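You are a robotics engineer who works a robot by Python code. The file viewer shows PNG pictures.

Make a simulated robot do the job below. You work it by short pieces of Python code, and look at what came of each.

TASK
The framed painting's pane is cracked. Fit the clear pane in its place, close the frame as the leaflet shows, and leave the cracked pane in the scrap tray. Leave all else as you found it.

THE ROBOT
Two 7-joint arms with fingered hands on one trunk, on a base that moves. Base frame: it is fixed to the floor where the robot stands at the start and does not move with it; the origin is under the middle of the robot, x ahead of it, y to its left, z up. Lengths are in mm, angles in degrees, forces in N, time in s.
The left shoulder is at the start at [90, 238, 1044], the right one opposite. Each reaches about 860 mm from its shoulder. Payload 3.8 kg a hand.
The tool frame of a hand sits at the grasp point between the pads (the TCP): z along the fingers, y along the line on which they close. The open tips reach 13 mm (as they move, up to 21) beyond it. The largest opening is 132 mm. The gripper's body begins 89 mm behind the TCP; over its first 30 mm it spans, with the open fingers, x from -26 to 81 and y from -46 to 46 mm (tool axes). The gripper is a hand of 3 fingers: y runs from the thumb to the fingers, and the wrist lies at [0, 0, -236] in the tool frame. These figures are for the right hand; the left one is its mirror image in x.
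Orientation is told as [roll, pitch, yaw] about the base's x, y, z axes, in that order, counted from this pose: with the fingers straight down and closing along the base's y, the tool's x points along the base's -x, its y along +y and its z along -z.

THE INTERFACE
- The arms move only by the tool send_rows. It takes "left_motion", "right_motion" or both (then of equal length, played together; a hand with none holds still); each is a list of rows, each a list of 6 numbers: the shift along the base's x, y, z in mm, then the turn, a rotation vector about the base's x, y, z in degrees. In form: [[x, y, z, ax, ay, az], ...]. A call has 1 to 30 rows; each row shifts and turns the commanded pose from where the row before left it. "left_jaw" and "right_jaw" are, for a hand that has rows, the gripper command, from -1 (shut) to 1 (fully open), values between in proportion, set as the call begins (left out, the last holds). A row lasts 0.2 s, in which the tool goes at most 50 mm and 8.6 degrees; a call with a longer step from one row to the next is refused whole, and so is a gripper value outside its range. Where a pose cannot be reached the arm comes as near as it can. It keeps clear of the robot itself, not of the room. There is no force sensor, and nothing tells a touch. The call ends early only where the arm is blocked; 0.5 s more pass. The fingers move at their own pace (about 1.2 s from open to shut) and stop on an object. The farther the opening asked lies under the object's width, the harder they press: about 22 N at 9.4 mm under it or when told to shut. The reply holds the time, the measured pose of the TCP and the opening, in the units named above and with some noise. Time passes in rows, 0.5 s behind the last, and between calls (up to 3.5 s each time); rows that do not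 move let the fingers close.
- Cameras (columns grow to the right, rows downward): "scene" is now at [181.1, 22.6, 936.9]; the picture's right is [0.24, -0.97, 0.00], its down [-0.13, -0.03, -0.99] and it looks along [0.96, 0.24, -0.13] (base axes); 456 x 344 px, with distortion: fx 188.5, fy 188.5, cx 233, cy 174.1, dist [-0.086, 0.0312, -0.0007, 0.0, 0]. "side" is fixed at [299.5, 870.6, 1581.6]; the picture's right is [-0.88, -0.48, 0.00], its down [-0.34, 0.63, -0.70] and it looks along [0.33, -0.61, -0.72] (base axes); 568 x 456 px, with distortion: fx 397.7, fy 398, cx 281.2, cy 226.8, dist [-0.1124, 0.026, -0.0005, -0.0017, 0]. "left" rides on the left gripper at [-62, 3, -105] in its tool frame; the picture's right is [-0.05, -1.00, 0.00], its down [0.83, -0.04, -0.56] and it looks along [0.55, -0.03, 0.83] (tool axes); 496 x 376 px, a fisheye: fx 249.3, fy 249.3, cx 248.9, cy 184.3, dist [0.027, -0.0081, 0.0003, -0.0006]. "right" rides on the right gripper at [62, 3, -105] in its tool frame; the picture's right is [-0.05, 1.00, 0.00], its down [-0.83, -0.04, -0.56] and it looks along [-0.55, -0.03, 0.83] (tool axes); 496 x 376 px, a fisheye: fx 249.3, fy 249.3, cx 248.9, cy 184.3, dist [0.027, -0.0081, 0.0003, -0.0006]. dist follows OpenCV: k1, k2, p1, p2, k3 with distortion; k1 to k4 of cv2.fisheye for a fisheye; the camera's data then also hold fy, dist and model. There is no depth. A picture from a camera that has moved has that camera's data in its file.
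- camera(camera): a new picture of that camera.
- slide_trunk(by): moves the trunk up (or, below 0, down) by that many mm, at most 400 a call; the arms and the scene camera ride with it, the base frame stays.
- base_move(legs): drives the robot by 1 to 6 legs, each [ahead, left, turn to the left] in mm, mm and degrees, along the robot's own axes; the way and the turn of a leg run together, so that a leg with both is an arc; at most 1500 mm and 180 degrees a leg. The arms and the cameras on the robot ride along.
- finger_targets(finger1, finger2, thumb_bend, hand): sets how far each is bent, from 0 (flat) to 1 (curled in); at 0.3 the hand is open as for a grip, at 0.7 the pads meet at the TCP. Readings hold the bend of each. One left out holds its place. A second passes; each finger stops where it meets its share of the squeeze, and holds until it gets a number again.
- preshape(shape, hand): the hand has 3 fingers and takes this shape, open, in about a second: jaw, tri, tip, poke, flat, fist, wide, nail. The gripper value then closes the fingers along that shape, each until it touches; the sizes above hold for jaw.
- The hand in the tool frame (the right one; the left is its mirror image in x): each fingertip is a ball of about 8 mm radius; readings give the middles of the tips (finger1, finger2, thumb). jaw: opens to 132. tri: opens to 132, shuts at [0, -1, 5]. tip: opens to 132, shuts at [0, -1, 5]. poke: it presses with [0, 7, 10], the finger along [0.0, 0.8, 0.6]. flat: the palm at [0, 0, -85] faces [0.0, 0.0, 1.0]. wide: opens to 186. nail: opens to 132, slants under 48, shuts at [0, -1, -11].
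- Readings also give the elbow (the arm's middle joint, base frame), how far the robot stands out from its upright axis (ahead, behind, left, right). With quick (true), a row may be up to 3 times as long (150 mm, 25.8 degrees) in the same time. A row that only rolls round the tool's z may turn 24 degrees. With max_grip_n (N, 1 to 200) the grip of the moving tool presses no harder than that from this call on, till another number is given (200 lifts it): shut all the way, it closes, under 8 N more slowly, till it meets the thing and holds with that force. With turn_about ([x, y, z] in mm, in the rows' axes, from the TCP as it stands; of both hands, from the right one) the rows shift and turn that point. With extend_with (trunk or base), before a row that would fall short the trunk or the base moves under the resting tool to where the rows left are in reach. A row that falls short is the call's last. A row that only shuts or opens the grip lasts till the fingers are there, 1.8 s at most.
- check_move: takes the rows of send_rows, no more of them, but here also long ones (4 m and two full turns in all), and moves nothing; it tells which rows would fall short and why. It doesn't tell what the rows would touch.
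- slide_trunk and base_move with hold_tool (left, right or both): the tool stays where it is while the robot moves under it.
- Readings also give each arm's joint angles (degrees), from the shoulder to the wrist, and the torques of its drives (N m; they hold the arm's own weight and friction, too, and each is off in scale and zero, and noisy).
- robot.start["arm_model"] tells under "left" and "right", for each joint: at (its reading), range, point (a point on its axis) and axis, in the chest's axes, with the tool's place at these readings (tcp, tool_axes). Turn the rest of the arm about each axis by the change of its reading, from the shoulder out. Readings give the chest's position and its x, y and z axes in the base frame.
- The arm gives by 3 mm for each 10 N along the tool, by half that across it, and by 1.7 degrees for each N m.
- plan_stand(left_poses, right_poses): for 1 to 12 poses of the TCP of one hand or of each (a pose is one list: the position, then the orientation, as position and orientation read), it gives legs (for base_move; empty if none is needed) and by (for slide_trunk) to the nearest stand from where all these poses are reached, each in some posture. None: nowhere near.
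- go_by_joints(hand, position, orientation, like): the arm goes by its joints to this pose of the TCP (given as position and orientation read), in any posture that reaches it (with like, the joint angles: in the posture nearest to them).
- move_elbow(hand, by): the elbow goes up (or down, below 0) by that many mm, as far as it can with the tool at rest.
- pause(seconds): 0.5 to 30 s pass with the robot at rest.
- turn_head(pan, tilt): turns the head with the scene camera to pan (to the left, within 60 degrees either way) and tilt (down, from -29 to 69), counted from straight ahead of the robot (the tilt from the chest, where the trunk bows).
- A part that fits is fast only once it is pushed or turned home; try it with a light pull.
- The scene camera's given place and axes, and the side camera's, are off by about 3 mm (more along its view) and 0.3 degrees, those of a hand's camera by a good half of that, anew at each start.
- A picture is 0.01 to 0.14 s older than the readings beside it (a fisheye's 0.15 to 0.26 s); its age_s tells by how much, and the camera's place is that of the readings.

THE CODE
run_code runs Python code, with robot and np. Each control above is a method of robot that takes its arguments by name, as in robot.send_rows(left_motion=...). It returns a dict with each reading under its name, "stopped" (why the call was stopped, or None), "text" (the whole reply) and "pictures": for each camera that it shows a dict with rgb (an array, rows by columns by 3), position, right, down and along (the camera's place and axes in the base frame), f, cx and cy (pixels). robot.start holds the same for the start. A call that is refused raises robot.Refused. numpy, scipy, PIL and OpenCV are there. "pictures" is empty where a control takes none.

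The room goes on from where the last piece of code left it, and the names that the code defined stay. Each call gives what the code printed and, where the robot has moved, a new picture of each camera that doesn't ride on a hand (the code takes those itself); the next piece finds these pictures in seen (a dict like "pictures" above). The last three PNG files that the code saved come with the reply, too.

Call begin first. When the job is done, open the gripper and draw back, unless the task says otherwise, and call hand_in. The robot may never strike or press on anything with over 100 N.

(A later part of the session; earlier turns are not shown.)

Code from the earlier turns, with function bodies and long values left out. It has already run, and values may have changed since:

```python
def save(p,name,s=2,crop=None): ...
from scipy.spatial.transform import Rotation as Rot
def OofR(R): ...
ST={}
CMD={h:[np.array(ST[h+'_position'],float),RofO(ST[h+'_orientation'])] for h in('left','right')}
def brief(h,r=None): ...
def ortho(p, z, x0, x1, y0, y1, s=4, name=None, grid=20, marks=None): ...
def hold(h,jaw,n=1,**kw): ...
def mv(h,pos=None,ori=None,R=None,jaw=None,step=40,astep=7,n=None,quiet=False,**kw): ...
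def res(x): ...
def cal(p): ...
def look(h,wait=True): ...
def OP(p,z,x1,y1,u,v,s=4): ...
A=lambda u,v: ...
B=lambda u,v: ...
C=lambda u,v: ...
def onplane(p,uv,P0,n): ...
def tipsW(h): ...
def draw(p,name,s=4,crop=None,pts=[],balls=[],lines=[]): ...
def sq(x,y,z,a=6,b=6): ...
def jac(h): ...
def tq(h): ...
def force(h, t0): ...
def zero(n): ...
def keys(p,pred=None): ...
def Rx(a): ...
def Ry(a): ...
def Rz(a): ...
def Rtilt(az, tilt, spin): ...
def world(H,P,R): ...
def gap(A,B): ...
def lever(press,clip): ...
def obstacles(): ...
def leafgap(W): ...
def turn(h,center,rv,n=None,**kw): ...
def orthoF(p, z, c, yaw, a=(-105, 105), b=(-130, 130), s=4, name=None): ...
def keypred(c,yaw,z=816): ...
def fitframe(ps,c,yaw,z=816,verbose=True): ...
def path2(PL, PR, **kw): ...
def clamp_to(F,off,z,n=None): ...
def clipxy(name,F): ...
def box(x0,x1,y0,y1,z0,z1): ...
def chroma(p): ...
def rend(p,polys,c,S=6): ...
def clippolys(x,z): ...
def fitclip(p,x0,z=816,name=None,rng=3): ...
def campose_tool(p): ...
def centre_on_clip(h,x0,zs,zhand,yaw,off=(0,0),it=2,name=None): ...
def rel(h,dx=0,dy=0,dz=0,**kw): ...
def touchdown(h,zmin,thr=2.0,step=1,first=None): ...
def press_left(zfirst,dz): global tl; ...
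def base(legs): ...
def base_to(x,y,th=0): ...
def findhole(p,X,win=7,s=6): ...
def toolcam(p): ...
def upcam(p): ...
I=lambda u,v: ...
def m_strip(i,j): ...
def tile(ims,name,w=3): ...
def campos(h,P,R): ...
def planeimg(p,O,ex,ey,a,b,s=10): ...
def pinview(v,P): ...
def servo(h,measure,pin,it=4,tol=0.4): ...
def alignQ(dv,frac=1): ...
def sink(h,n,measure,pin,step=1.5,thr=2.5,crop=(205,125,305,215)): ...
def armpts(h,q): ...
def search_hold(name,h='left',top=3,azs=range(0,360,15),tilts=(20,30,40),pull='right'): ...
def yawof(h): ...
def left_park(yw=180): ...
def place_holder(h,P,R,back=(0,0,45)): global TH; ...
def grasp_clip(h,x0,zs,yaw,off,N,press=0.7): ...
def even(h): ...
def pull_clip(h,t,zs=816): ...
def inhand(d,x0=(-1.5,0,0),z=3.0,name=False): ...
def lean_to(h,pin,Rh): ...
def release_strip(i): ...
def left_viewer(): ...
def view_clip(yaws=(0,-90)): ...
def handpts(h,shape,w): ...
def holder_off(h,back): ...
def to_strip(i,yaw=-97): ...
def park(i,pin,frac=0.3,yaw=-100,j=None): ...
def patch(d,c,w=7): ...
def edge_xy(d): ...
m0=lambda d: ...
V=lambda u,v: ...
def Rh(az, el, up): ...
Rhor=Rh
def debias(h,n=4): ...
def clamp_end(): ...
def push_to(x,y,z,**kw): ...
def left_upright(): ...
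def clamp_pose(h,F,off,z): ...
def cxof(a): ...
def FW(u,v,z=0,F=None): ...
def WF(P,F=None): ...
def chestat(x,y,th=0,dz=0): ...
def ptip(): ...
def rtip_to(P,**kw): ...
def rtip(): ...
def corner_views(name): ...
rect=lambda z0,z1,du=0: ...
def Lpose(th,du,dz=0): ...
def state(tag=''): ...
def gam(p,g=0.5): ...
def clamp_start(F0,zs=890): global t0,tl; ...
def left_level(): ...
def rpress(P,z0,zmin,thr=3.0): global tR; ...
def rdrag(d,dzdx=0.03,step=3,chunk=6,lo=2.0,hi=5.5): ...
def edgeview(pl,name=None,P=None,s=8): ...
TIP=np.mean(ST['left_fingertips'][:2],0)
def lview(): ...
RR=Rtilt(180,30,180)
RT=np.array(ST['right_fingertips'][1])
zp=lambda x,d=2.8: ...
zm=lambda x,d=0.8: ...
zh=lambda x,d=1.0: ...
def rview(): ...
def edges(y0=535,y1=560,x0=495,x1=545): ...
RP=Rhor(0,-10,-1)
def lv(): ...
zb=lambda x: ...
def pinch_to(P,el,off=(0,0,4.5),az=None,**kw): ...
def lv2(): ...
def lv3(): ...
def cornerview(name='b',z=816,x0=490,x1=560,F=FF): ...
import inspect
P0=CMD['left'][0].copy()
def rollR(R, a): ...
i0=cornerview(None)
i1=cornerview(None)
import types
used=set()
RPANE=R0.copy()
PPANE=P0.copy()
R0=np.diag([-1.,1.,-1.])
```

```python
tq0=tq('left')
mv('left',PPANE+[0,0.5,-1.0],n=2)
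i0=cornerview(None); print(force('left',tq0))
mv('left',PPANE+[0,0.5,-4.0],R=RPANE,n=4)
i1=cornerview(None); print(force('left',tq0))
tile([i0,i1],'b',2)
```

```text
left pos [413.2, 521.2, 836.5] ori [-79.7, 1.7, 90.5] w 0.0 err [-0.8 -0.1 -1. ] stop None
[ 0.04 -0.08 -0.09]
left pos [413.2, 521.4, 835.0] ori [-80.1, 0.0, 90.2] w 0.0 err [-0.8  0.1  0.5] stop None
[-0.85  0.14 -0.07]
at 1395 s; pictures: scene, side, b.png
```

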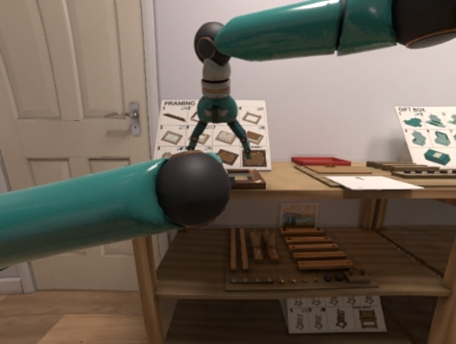

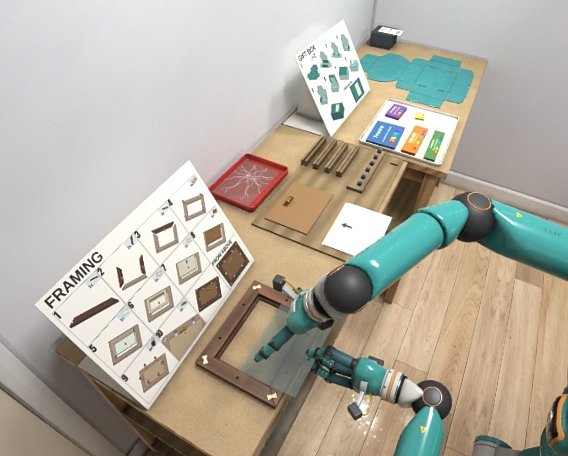

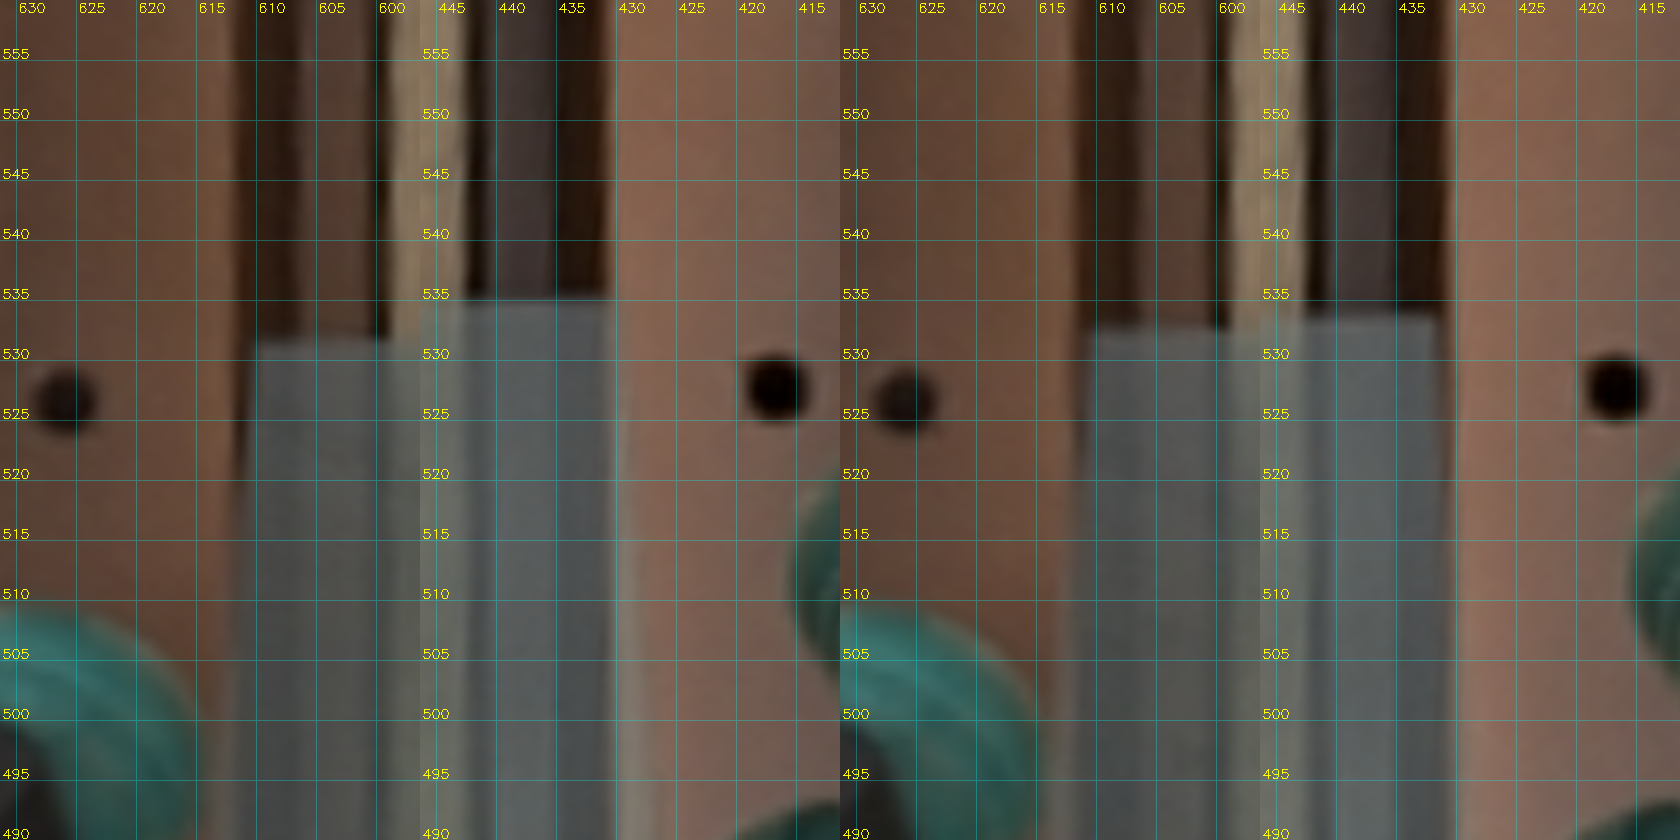

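```python
ims_=[]
tq0=tq('left')
mv('left',PPANE+[2,0.5,-8.0],n=3)
ims_.append(cornerview(None)); print(force('left',tq0))
mv('left',PPANE+[3,0.5,-11.5],n=3)
ims_.append(cornerview(None)); print(force('left',tq0))
tile(ims_,'b',2)
print(RP,TIP,RR,RT)
```

```text
left pos [416.4, 520.2, 831.8] ori [-80.1, 0.0, 90.2] w 0.0 err [ 0.4 -1.1  1.3] stop None
[0.51 0.09 0.17]
left pos [416.9, 521.9, 826.6] ori [-80.1, 0.0, 90.2] w 0.0 err [-0.1  0.6 -0.4] stop None
[ 1.01  0.05 -0.14]
[[ 0.   -0.17  0.98]
 [-1.   -0.    0.  ]
 [ 0.   -0.98 -0.17]] [0.   2.7  1.65] [[ 0.87 -0.    0.5 ]
 [-0.   -1.   -0.  ]
 [ 0.5   0.   -0.87]] [-12.   24.    4.5]
at 1398 s; pictures: scene, side, b.png
```

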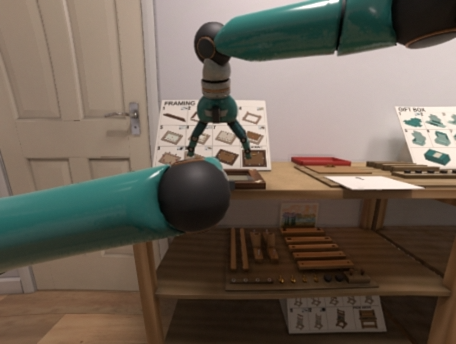

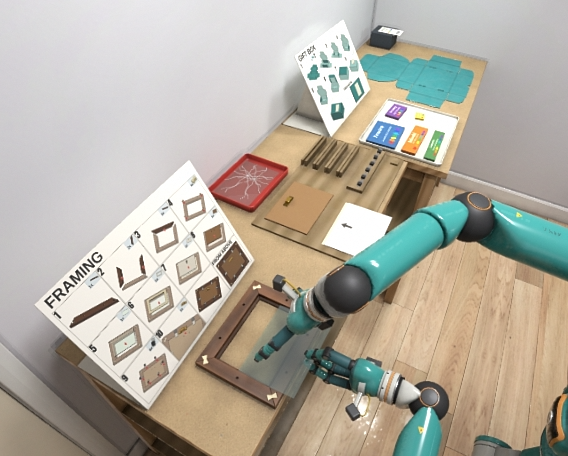

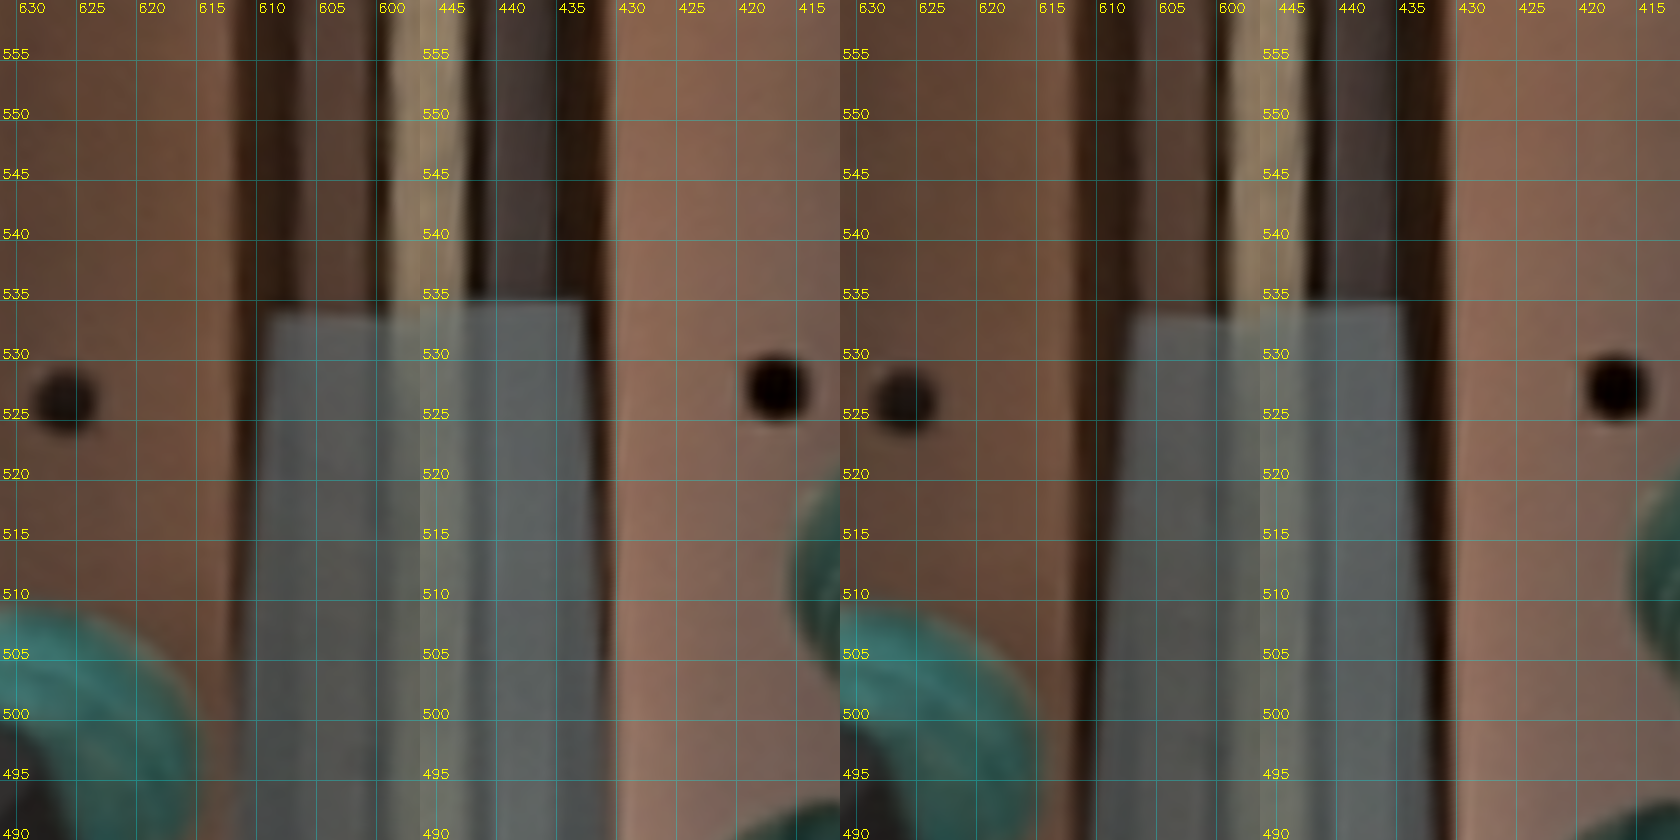

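```python
mv('left',PPANE+[3,0.5,-13.3],R=Rhor(0.1,-9,-1),n=3); print(force('left',tq0))
hold('left',-0.88,2); hold('left',-0.75,2); brief('left')
pr=look('right'); save(pr,'a',2)
rel('left',dx=-20,dz=3,step=5); rel('left',dx=-15,step=10)
pr=look('right'); save(pr,'c',2)
cornerview('b');
```

```text
left pos [417.9, 520.9, 825.1] ori [-80.8, 0.0, 90.2] w 0.0 err [ 0.9 -0.4 -0.1] stop None
[ 0.82 -0.4  -0.31]
left pos [417.8, 520.8, 825.4] ori [-80.8, 0.0, 90.2] w 17.1 err [ 0.8 -0.5  0.2] stop None
at 1405 s; pictures: scene, side, a.png, c.png, b.png
```

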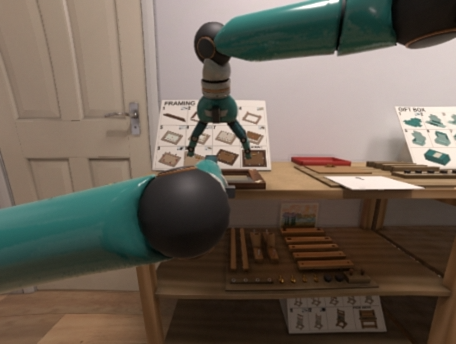

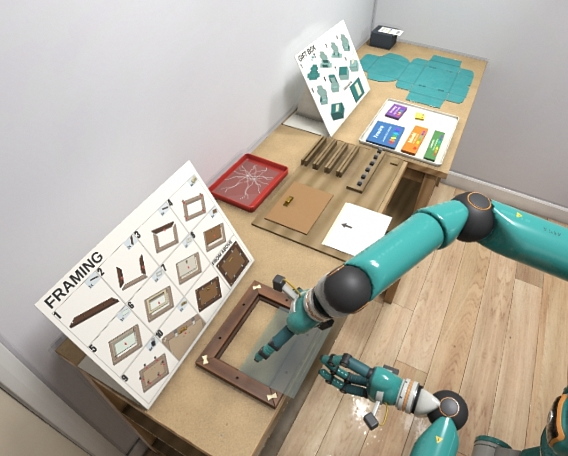

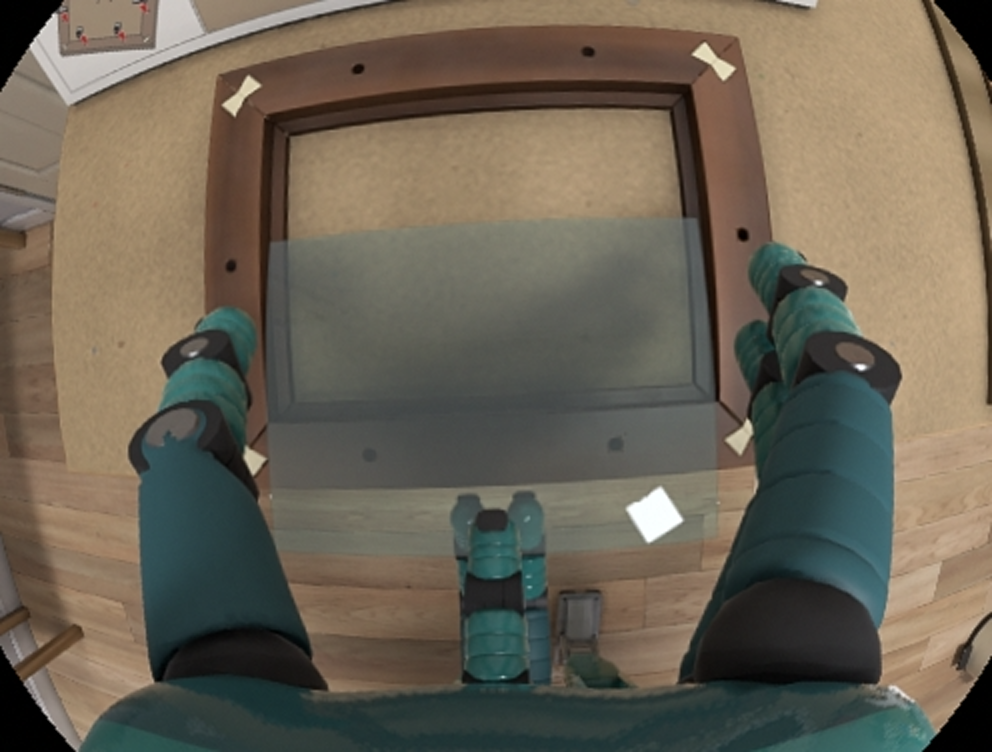

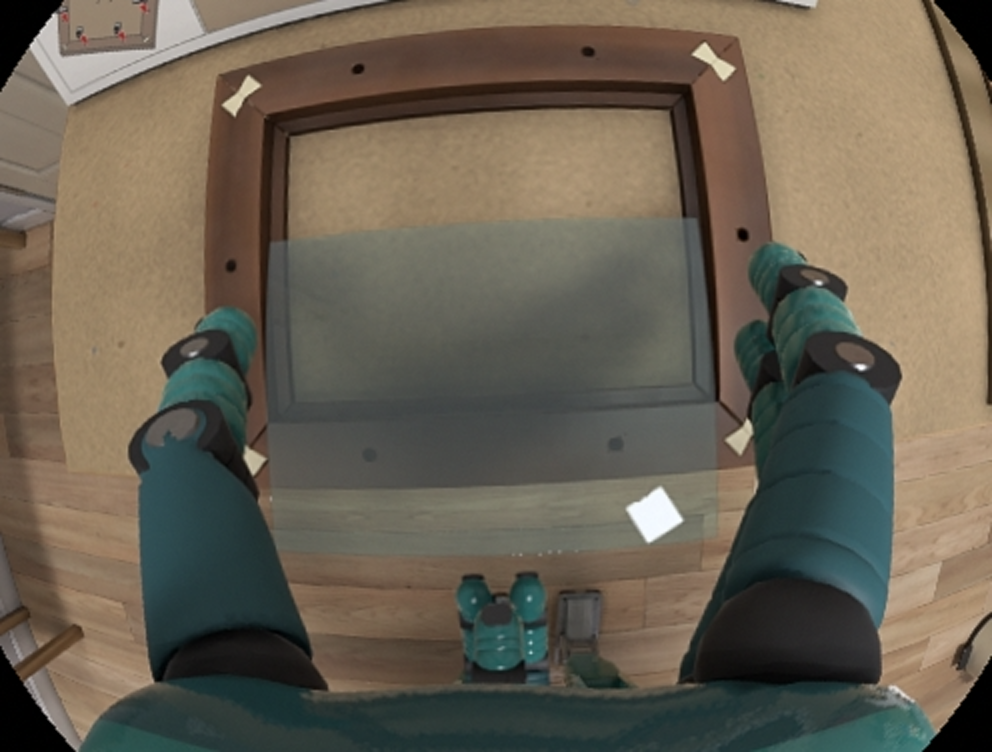

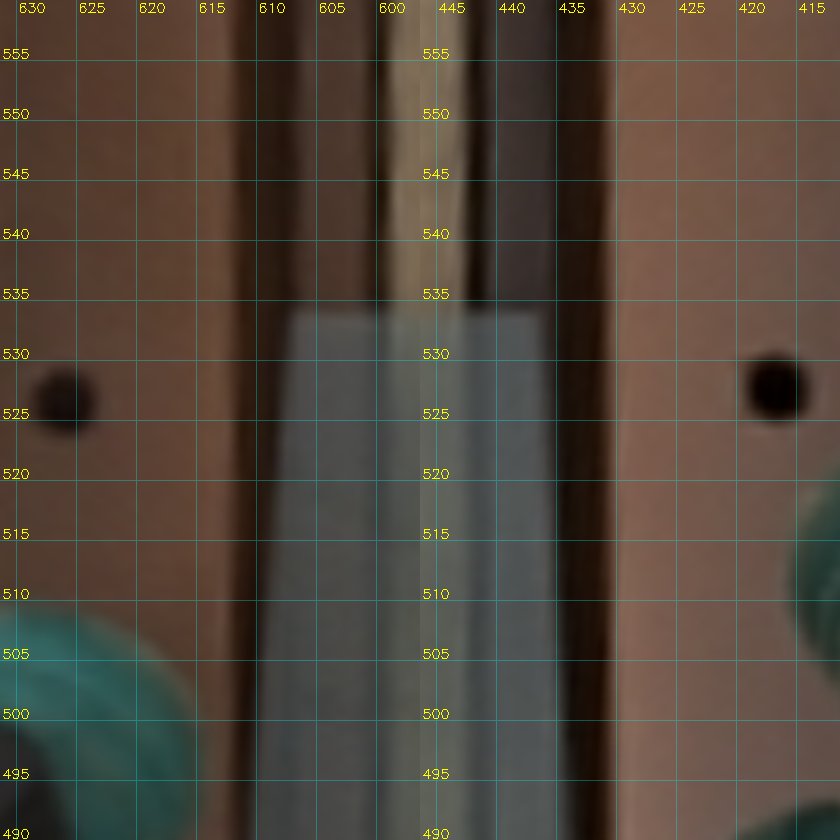

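```python
pr=look('right')
ortho(pr,817,395,600,400,645,5,'a',10)
cornerview('b',817,420,490);
```

```text
at 1406 s; pictures: scene, side, a.png, b.png
```

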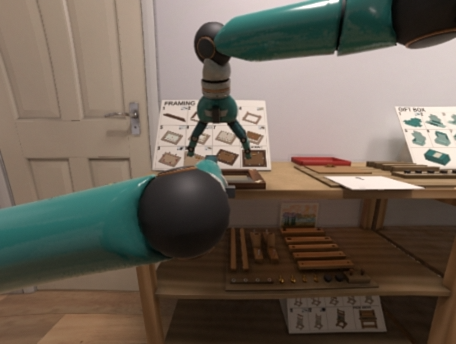

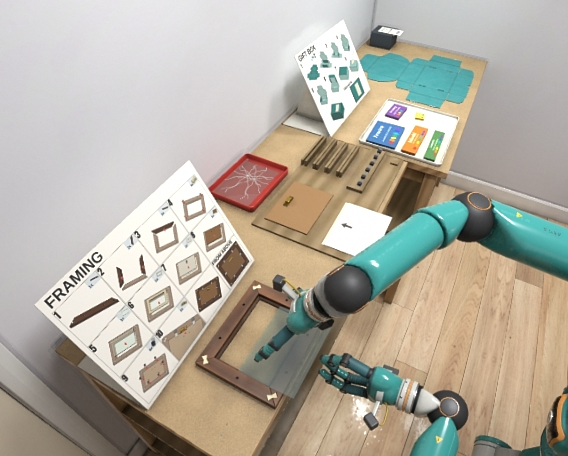

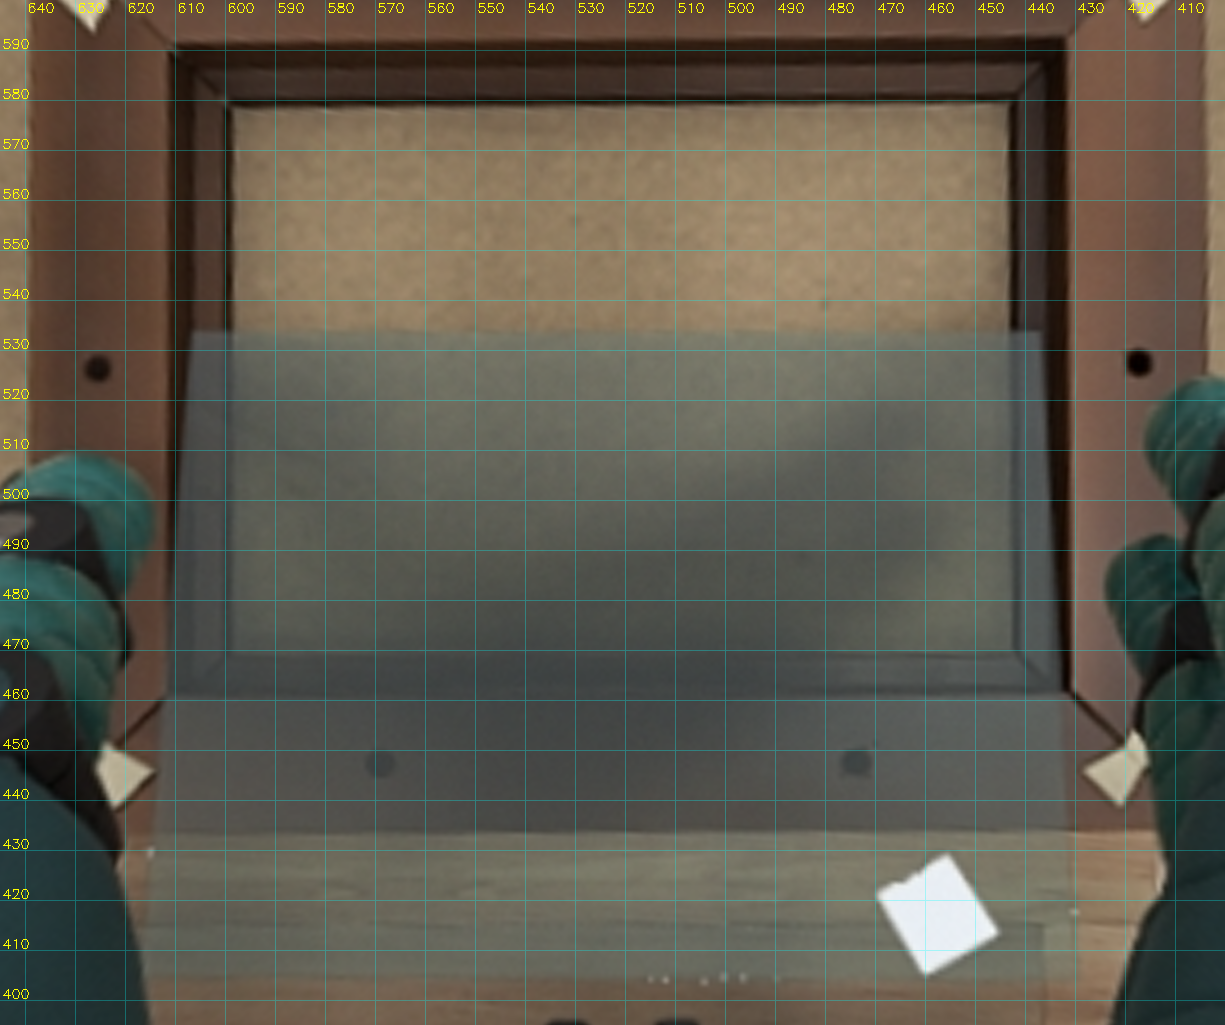

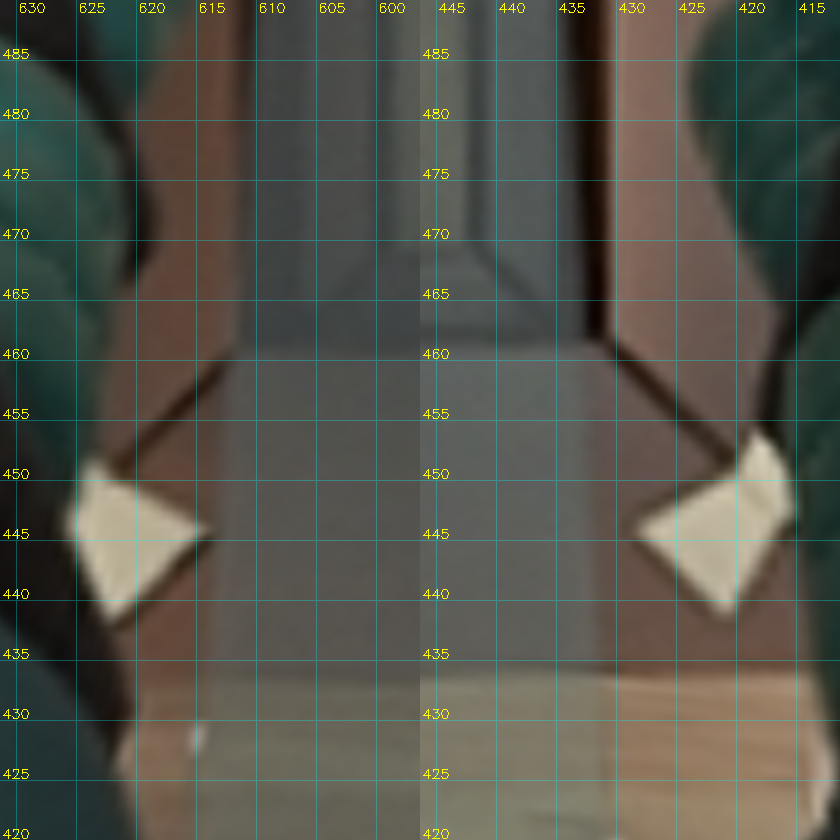

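```python
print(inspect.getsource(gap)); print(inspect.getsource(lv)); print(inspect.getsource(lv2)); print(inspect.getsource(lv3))
mv('left',[335,570,825],R=Rhor(-8,-9,-1),jaw=0.2,step=20)
hold('right',-0.52,2)
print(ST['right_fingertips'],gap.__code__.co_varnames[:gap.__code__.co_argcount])
pl=look('left'); save(pl,'a',2)
```

```text
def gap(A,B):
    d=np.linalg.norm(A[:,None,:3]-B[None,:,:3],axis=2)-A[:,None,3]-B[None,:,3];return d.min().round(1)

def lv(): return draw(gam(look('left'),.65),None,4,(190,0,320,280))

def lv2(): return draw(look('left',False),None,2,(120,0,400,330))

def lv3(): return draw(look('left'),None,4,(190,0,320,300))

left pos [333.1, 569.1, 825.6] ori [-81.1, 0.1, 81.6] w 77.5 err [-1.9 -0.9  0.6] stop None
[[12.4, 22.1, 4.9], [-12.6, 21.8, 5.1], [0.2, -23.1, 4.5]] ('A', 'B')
at 1410 s; pictures: scene, side, a.png
```

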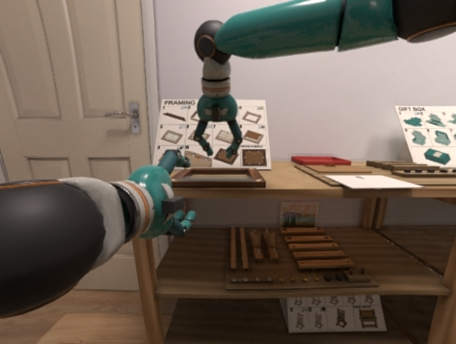

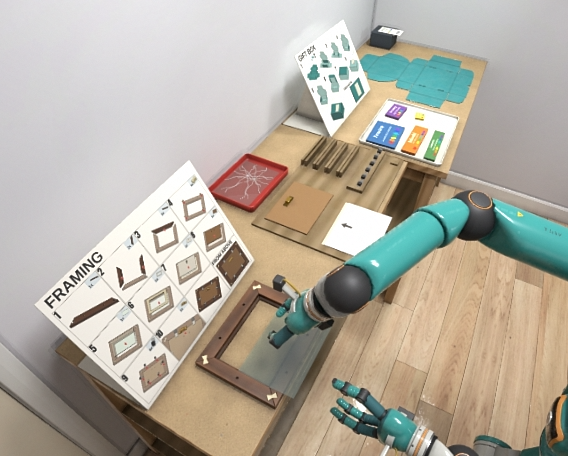

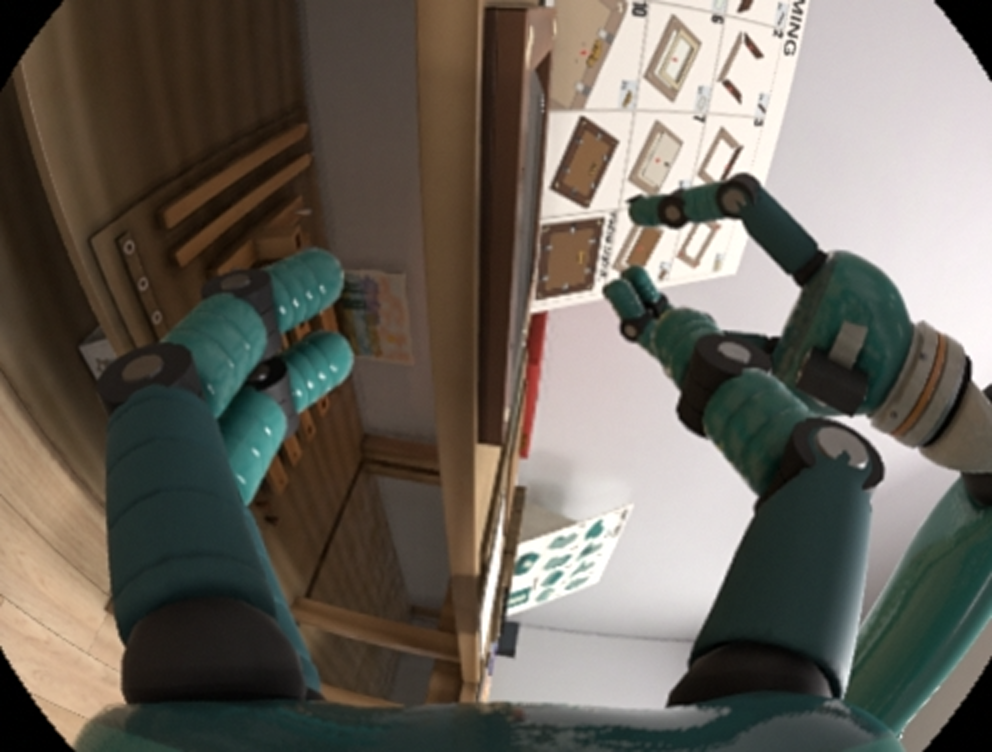

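```python
RT=np.array([-12.6,21.8,5.1])
PLv=np.array([325,625,826.]);RLv=Rhor(-5,-5,-1)
WL=world(handpts('left','jaw',60),PLv,RLv)
for tip in ([392,521,828],[460,521,824]):
    WR=world(handpts('right','jaw',30),np.array(tip)-RR@RT,RR); print(gap(WL,WR))
mv('left',PLv,R=RLv,jaw=0.0,step=20)
rtip_to([392,521,870],step=25); rtip_to([392,521,829],step=10); tR=tq('right'); print(rtip())
pl=look('left'); save(pl,'a',2); pr=look('right',False); save(pr,'b',2)
```

```text
36.8
83.8
left pos [324.7, 624.8, 826.6] ori [-84.9, 0.2, 84.9] w 65.0 err [-0.3 -0.2  0.6] stop None
[390.54 522.12 830.12]
at 1414 s; pictures: scene, side, a.png, b.png
```

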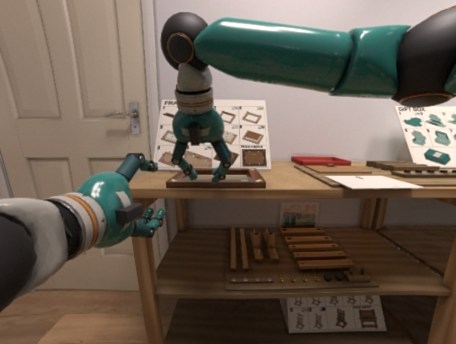

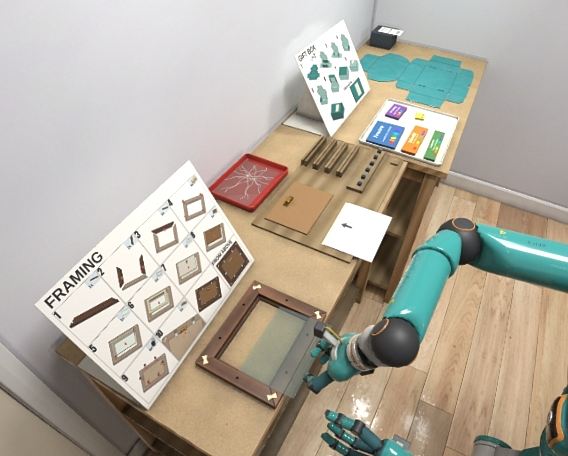

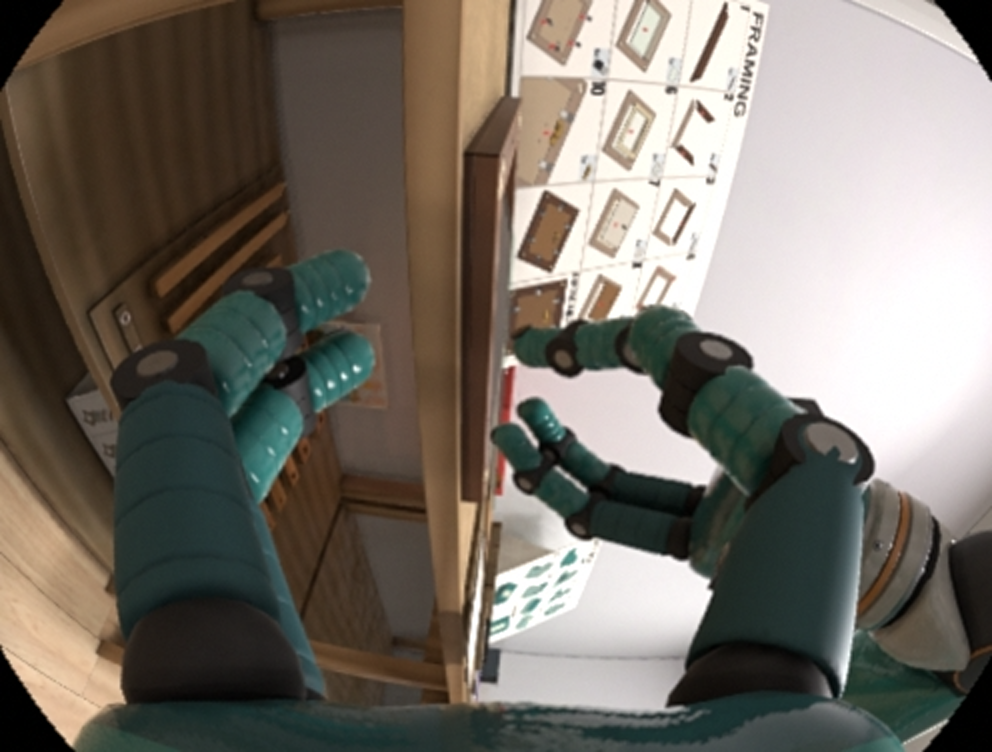

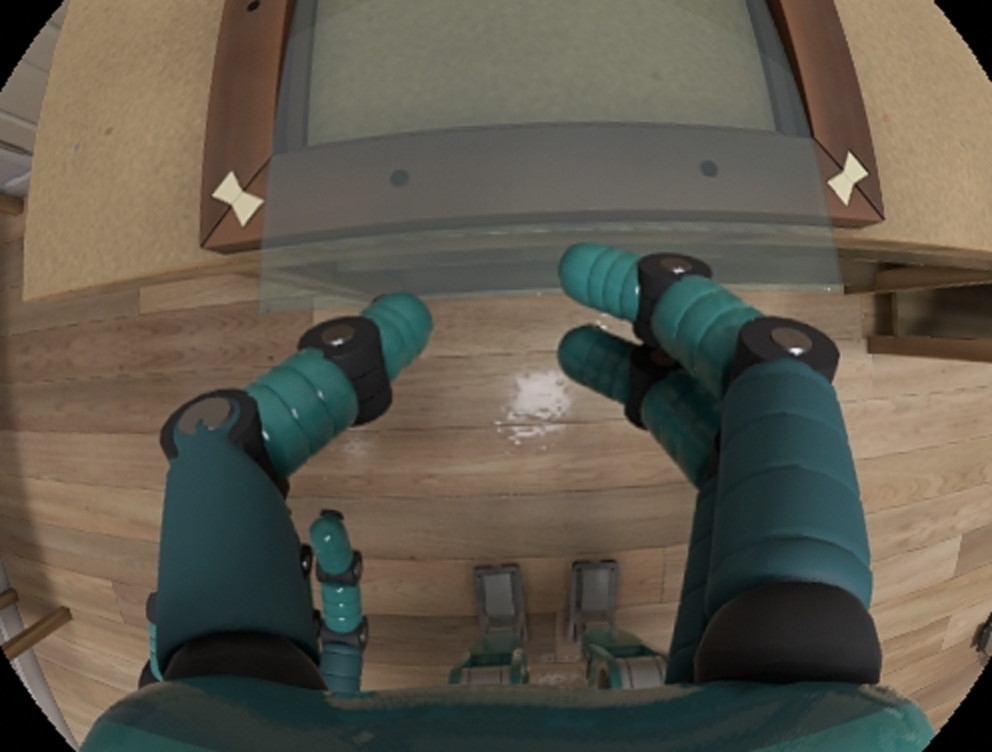

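```python
RR=Rot.from_rotvec([8,0,0],degrees=True).as_matrix()@Rtilt(180,30,180)
rtip_to([392,521,829],n=4); rtip_to([394,521,825.5],step=4); tR=tq('right'); print(rtip())
rtip_to([410,521,825],step=3); print(rtip(),force('right',tR))
pr=look('right'); ia=draw(pr,None,2)
rtip_to([426,521,825],step=3); print(rtip(),force('right',tR))
pr=look('right'); ib=draw(pr,None,2); tile([ia,ib],'b',2)
pl=look('left'); draw(gam(pl,.7),'a',5,(200,40,330,290));
```

```text
[394.48 520.88 826.53]
[409.98 521.08 824.63] [-0.6   0.87  1.05]
[424.58 521.88 825.13] [-0.79  0.14  1.48]
at 1420 s; pictures: scene, side, b.png, a.png
```

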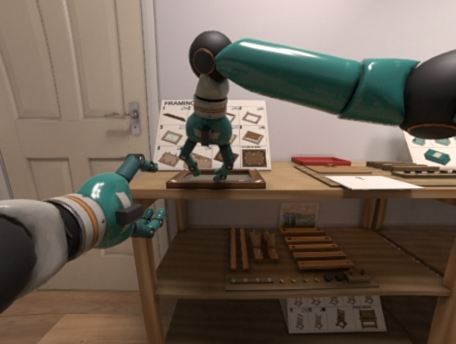

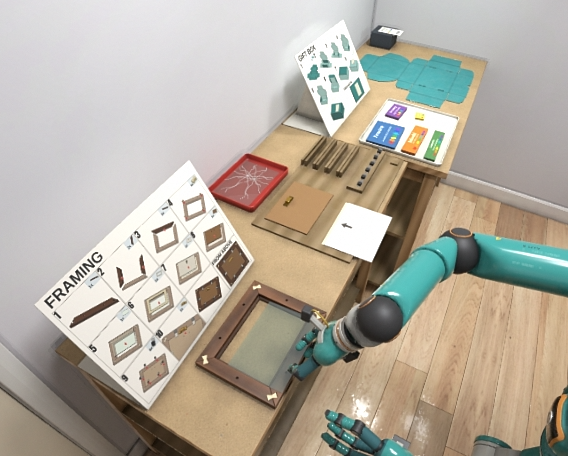

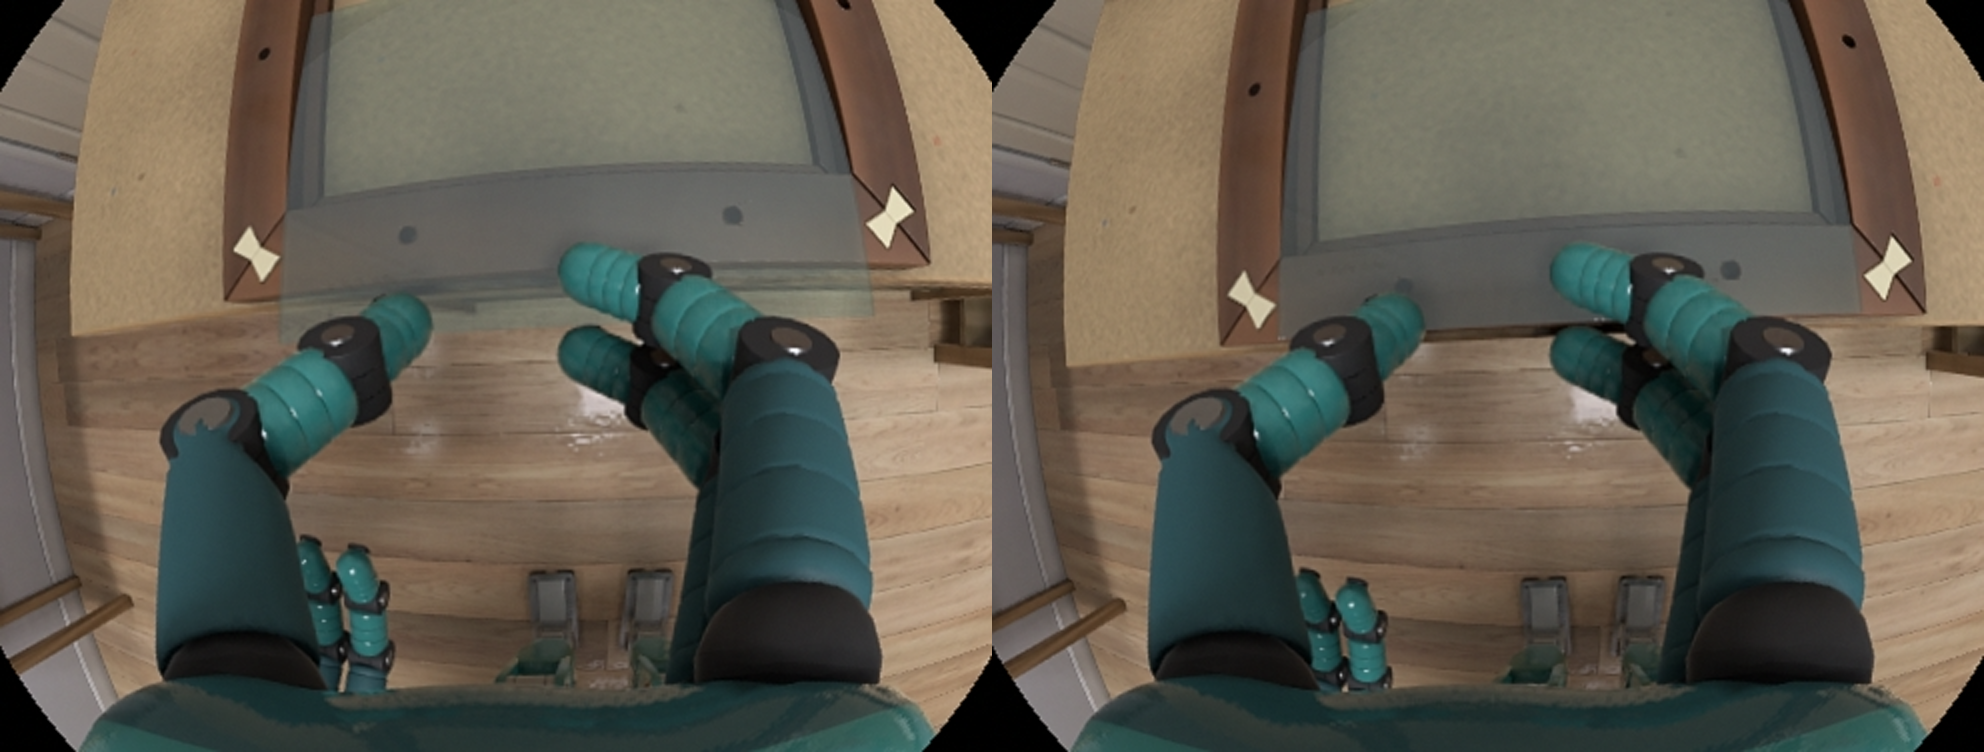

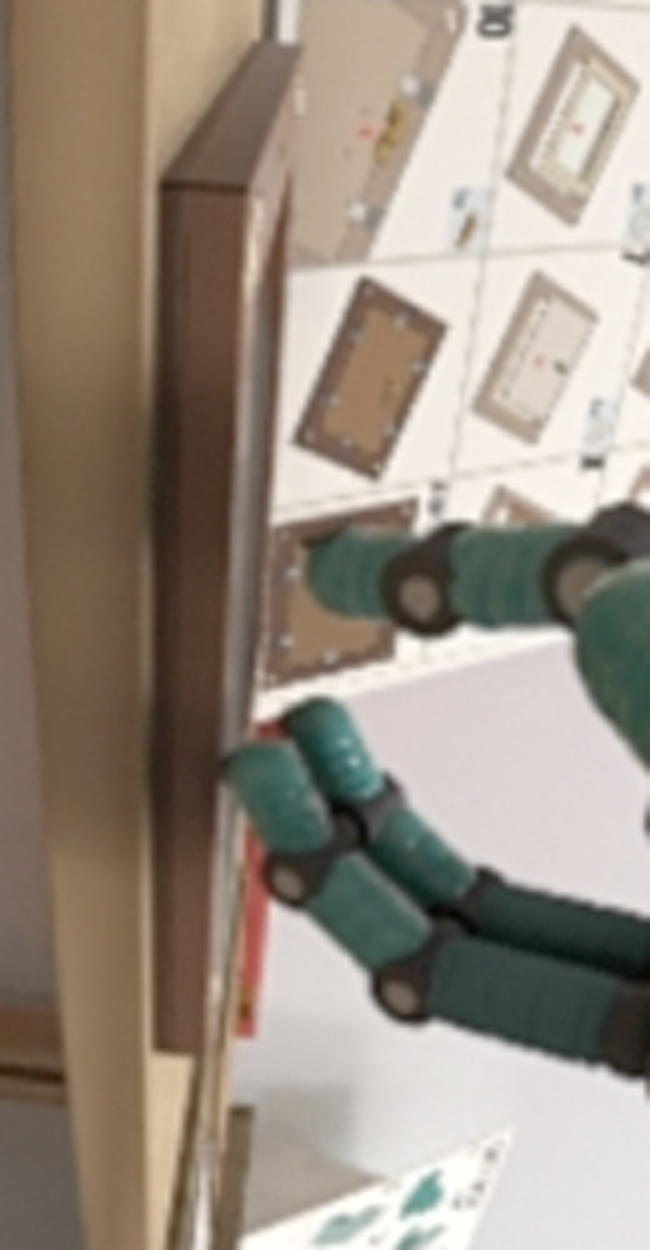

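```python
rtip_to([427,521,826.5],n=1); tR=tq('right')
rtip_to([436,521,826.5],step=3); print(rtip(),force('right',tR))
rtip_to([444,521,826],step=3); print(rtip(),force('right',tR))
pr=look('right'); save(pr,'b',3)
pl=look('left'); draw(gam(pl,.7),'a',5,(200,40,330,290));
```

```text
[436.18 521.28 827.83] [0.42 0.01 0.12]
[444.48 521.68 827.13] [ 0.2  -0.09  0.56]
at 1424 s; pictures: scene, side, b.png, a.png
```

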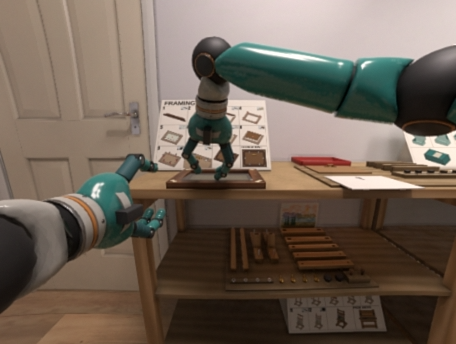

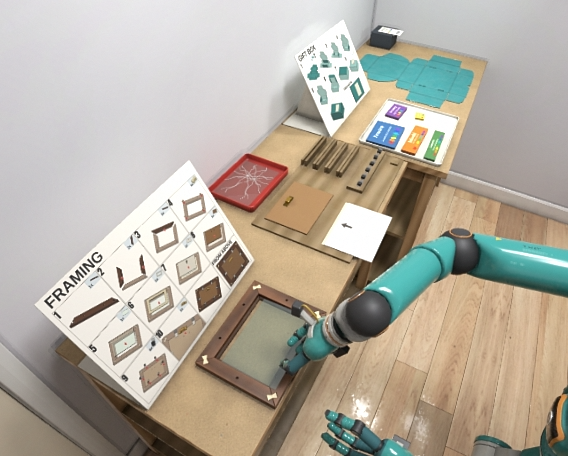

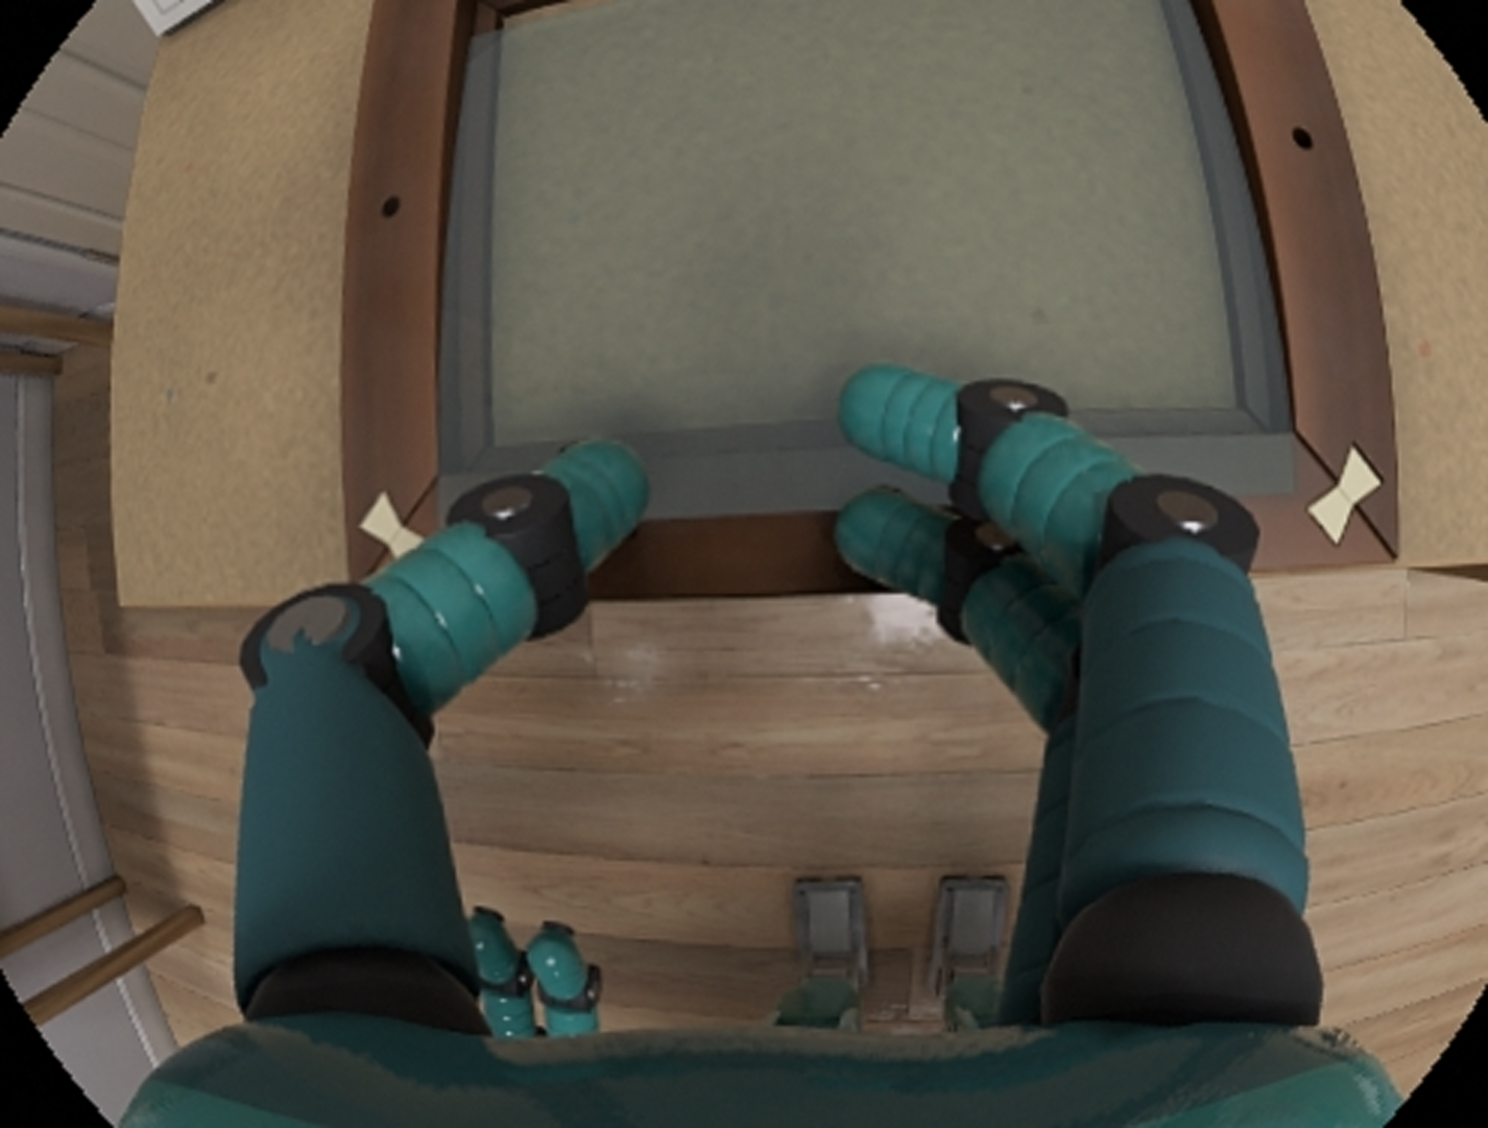

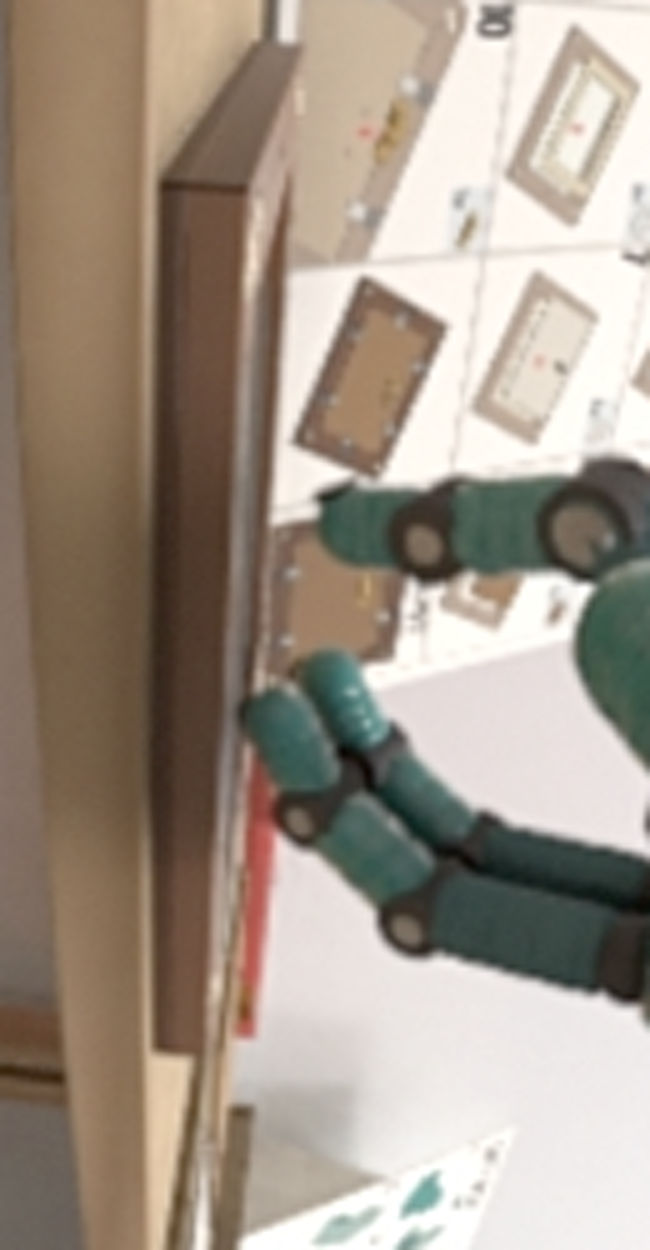

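```python
ims_=[]
for xx,zz in [(451,825.0),(455,824.6),(458,824.6),(460,824.6)]:
    rtip_to([xx,521,zz],step=2); print(rtip(),force('right',tR))
    pr=look('right'); ims_.append(ortho(pr,817,430,490,400,480,8,None,5))
tile(ims_,'a',2); save(pr,'b',3)
```

```text
[451.3  520.68 825.82] [-0.38 -0.14 -1.19]
[453.88 520.38 825.83] [ 0.32 -1.44 -0.63]
[458.36 521.36 825.76] [ 0.55 -0.1  -0.85]
[460.21 520.36 826.33] [ 0.99  0.07 -1.55]
at 1429 s; pictures: scene, side, a.png, b.png
```

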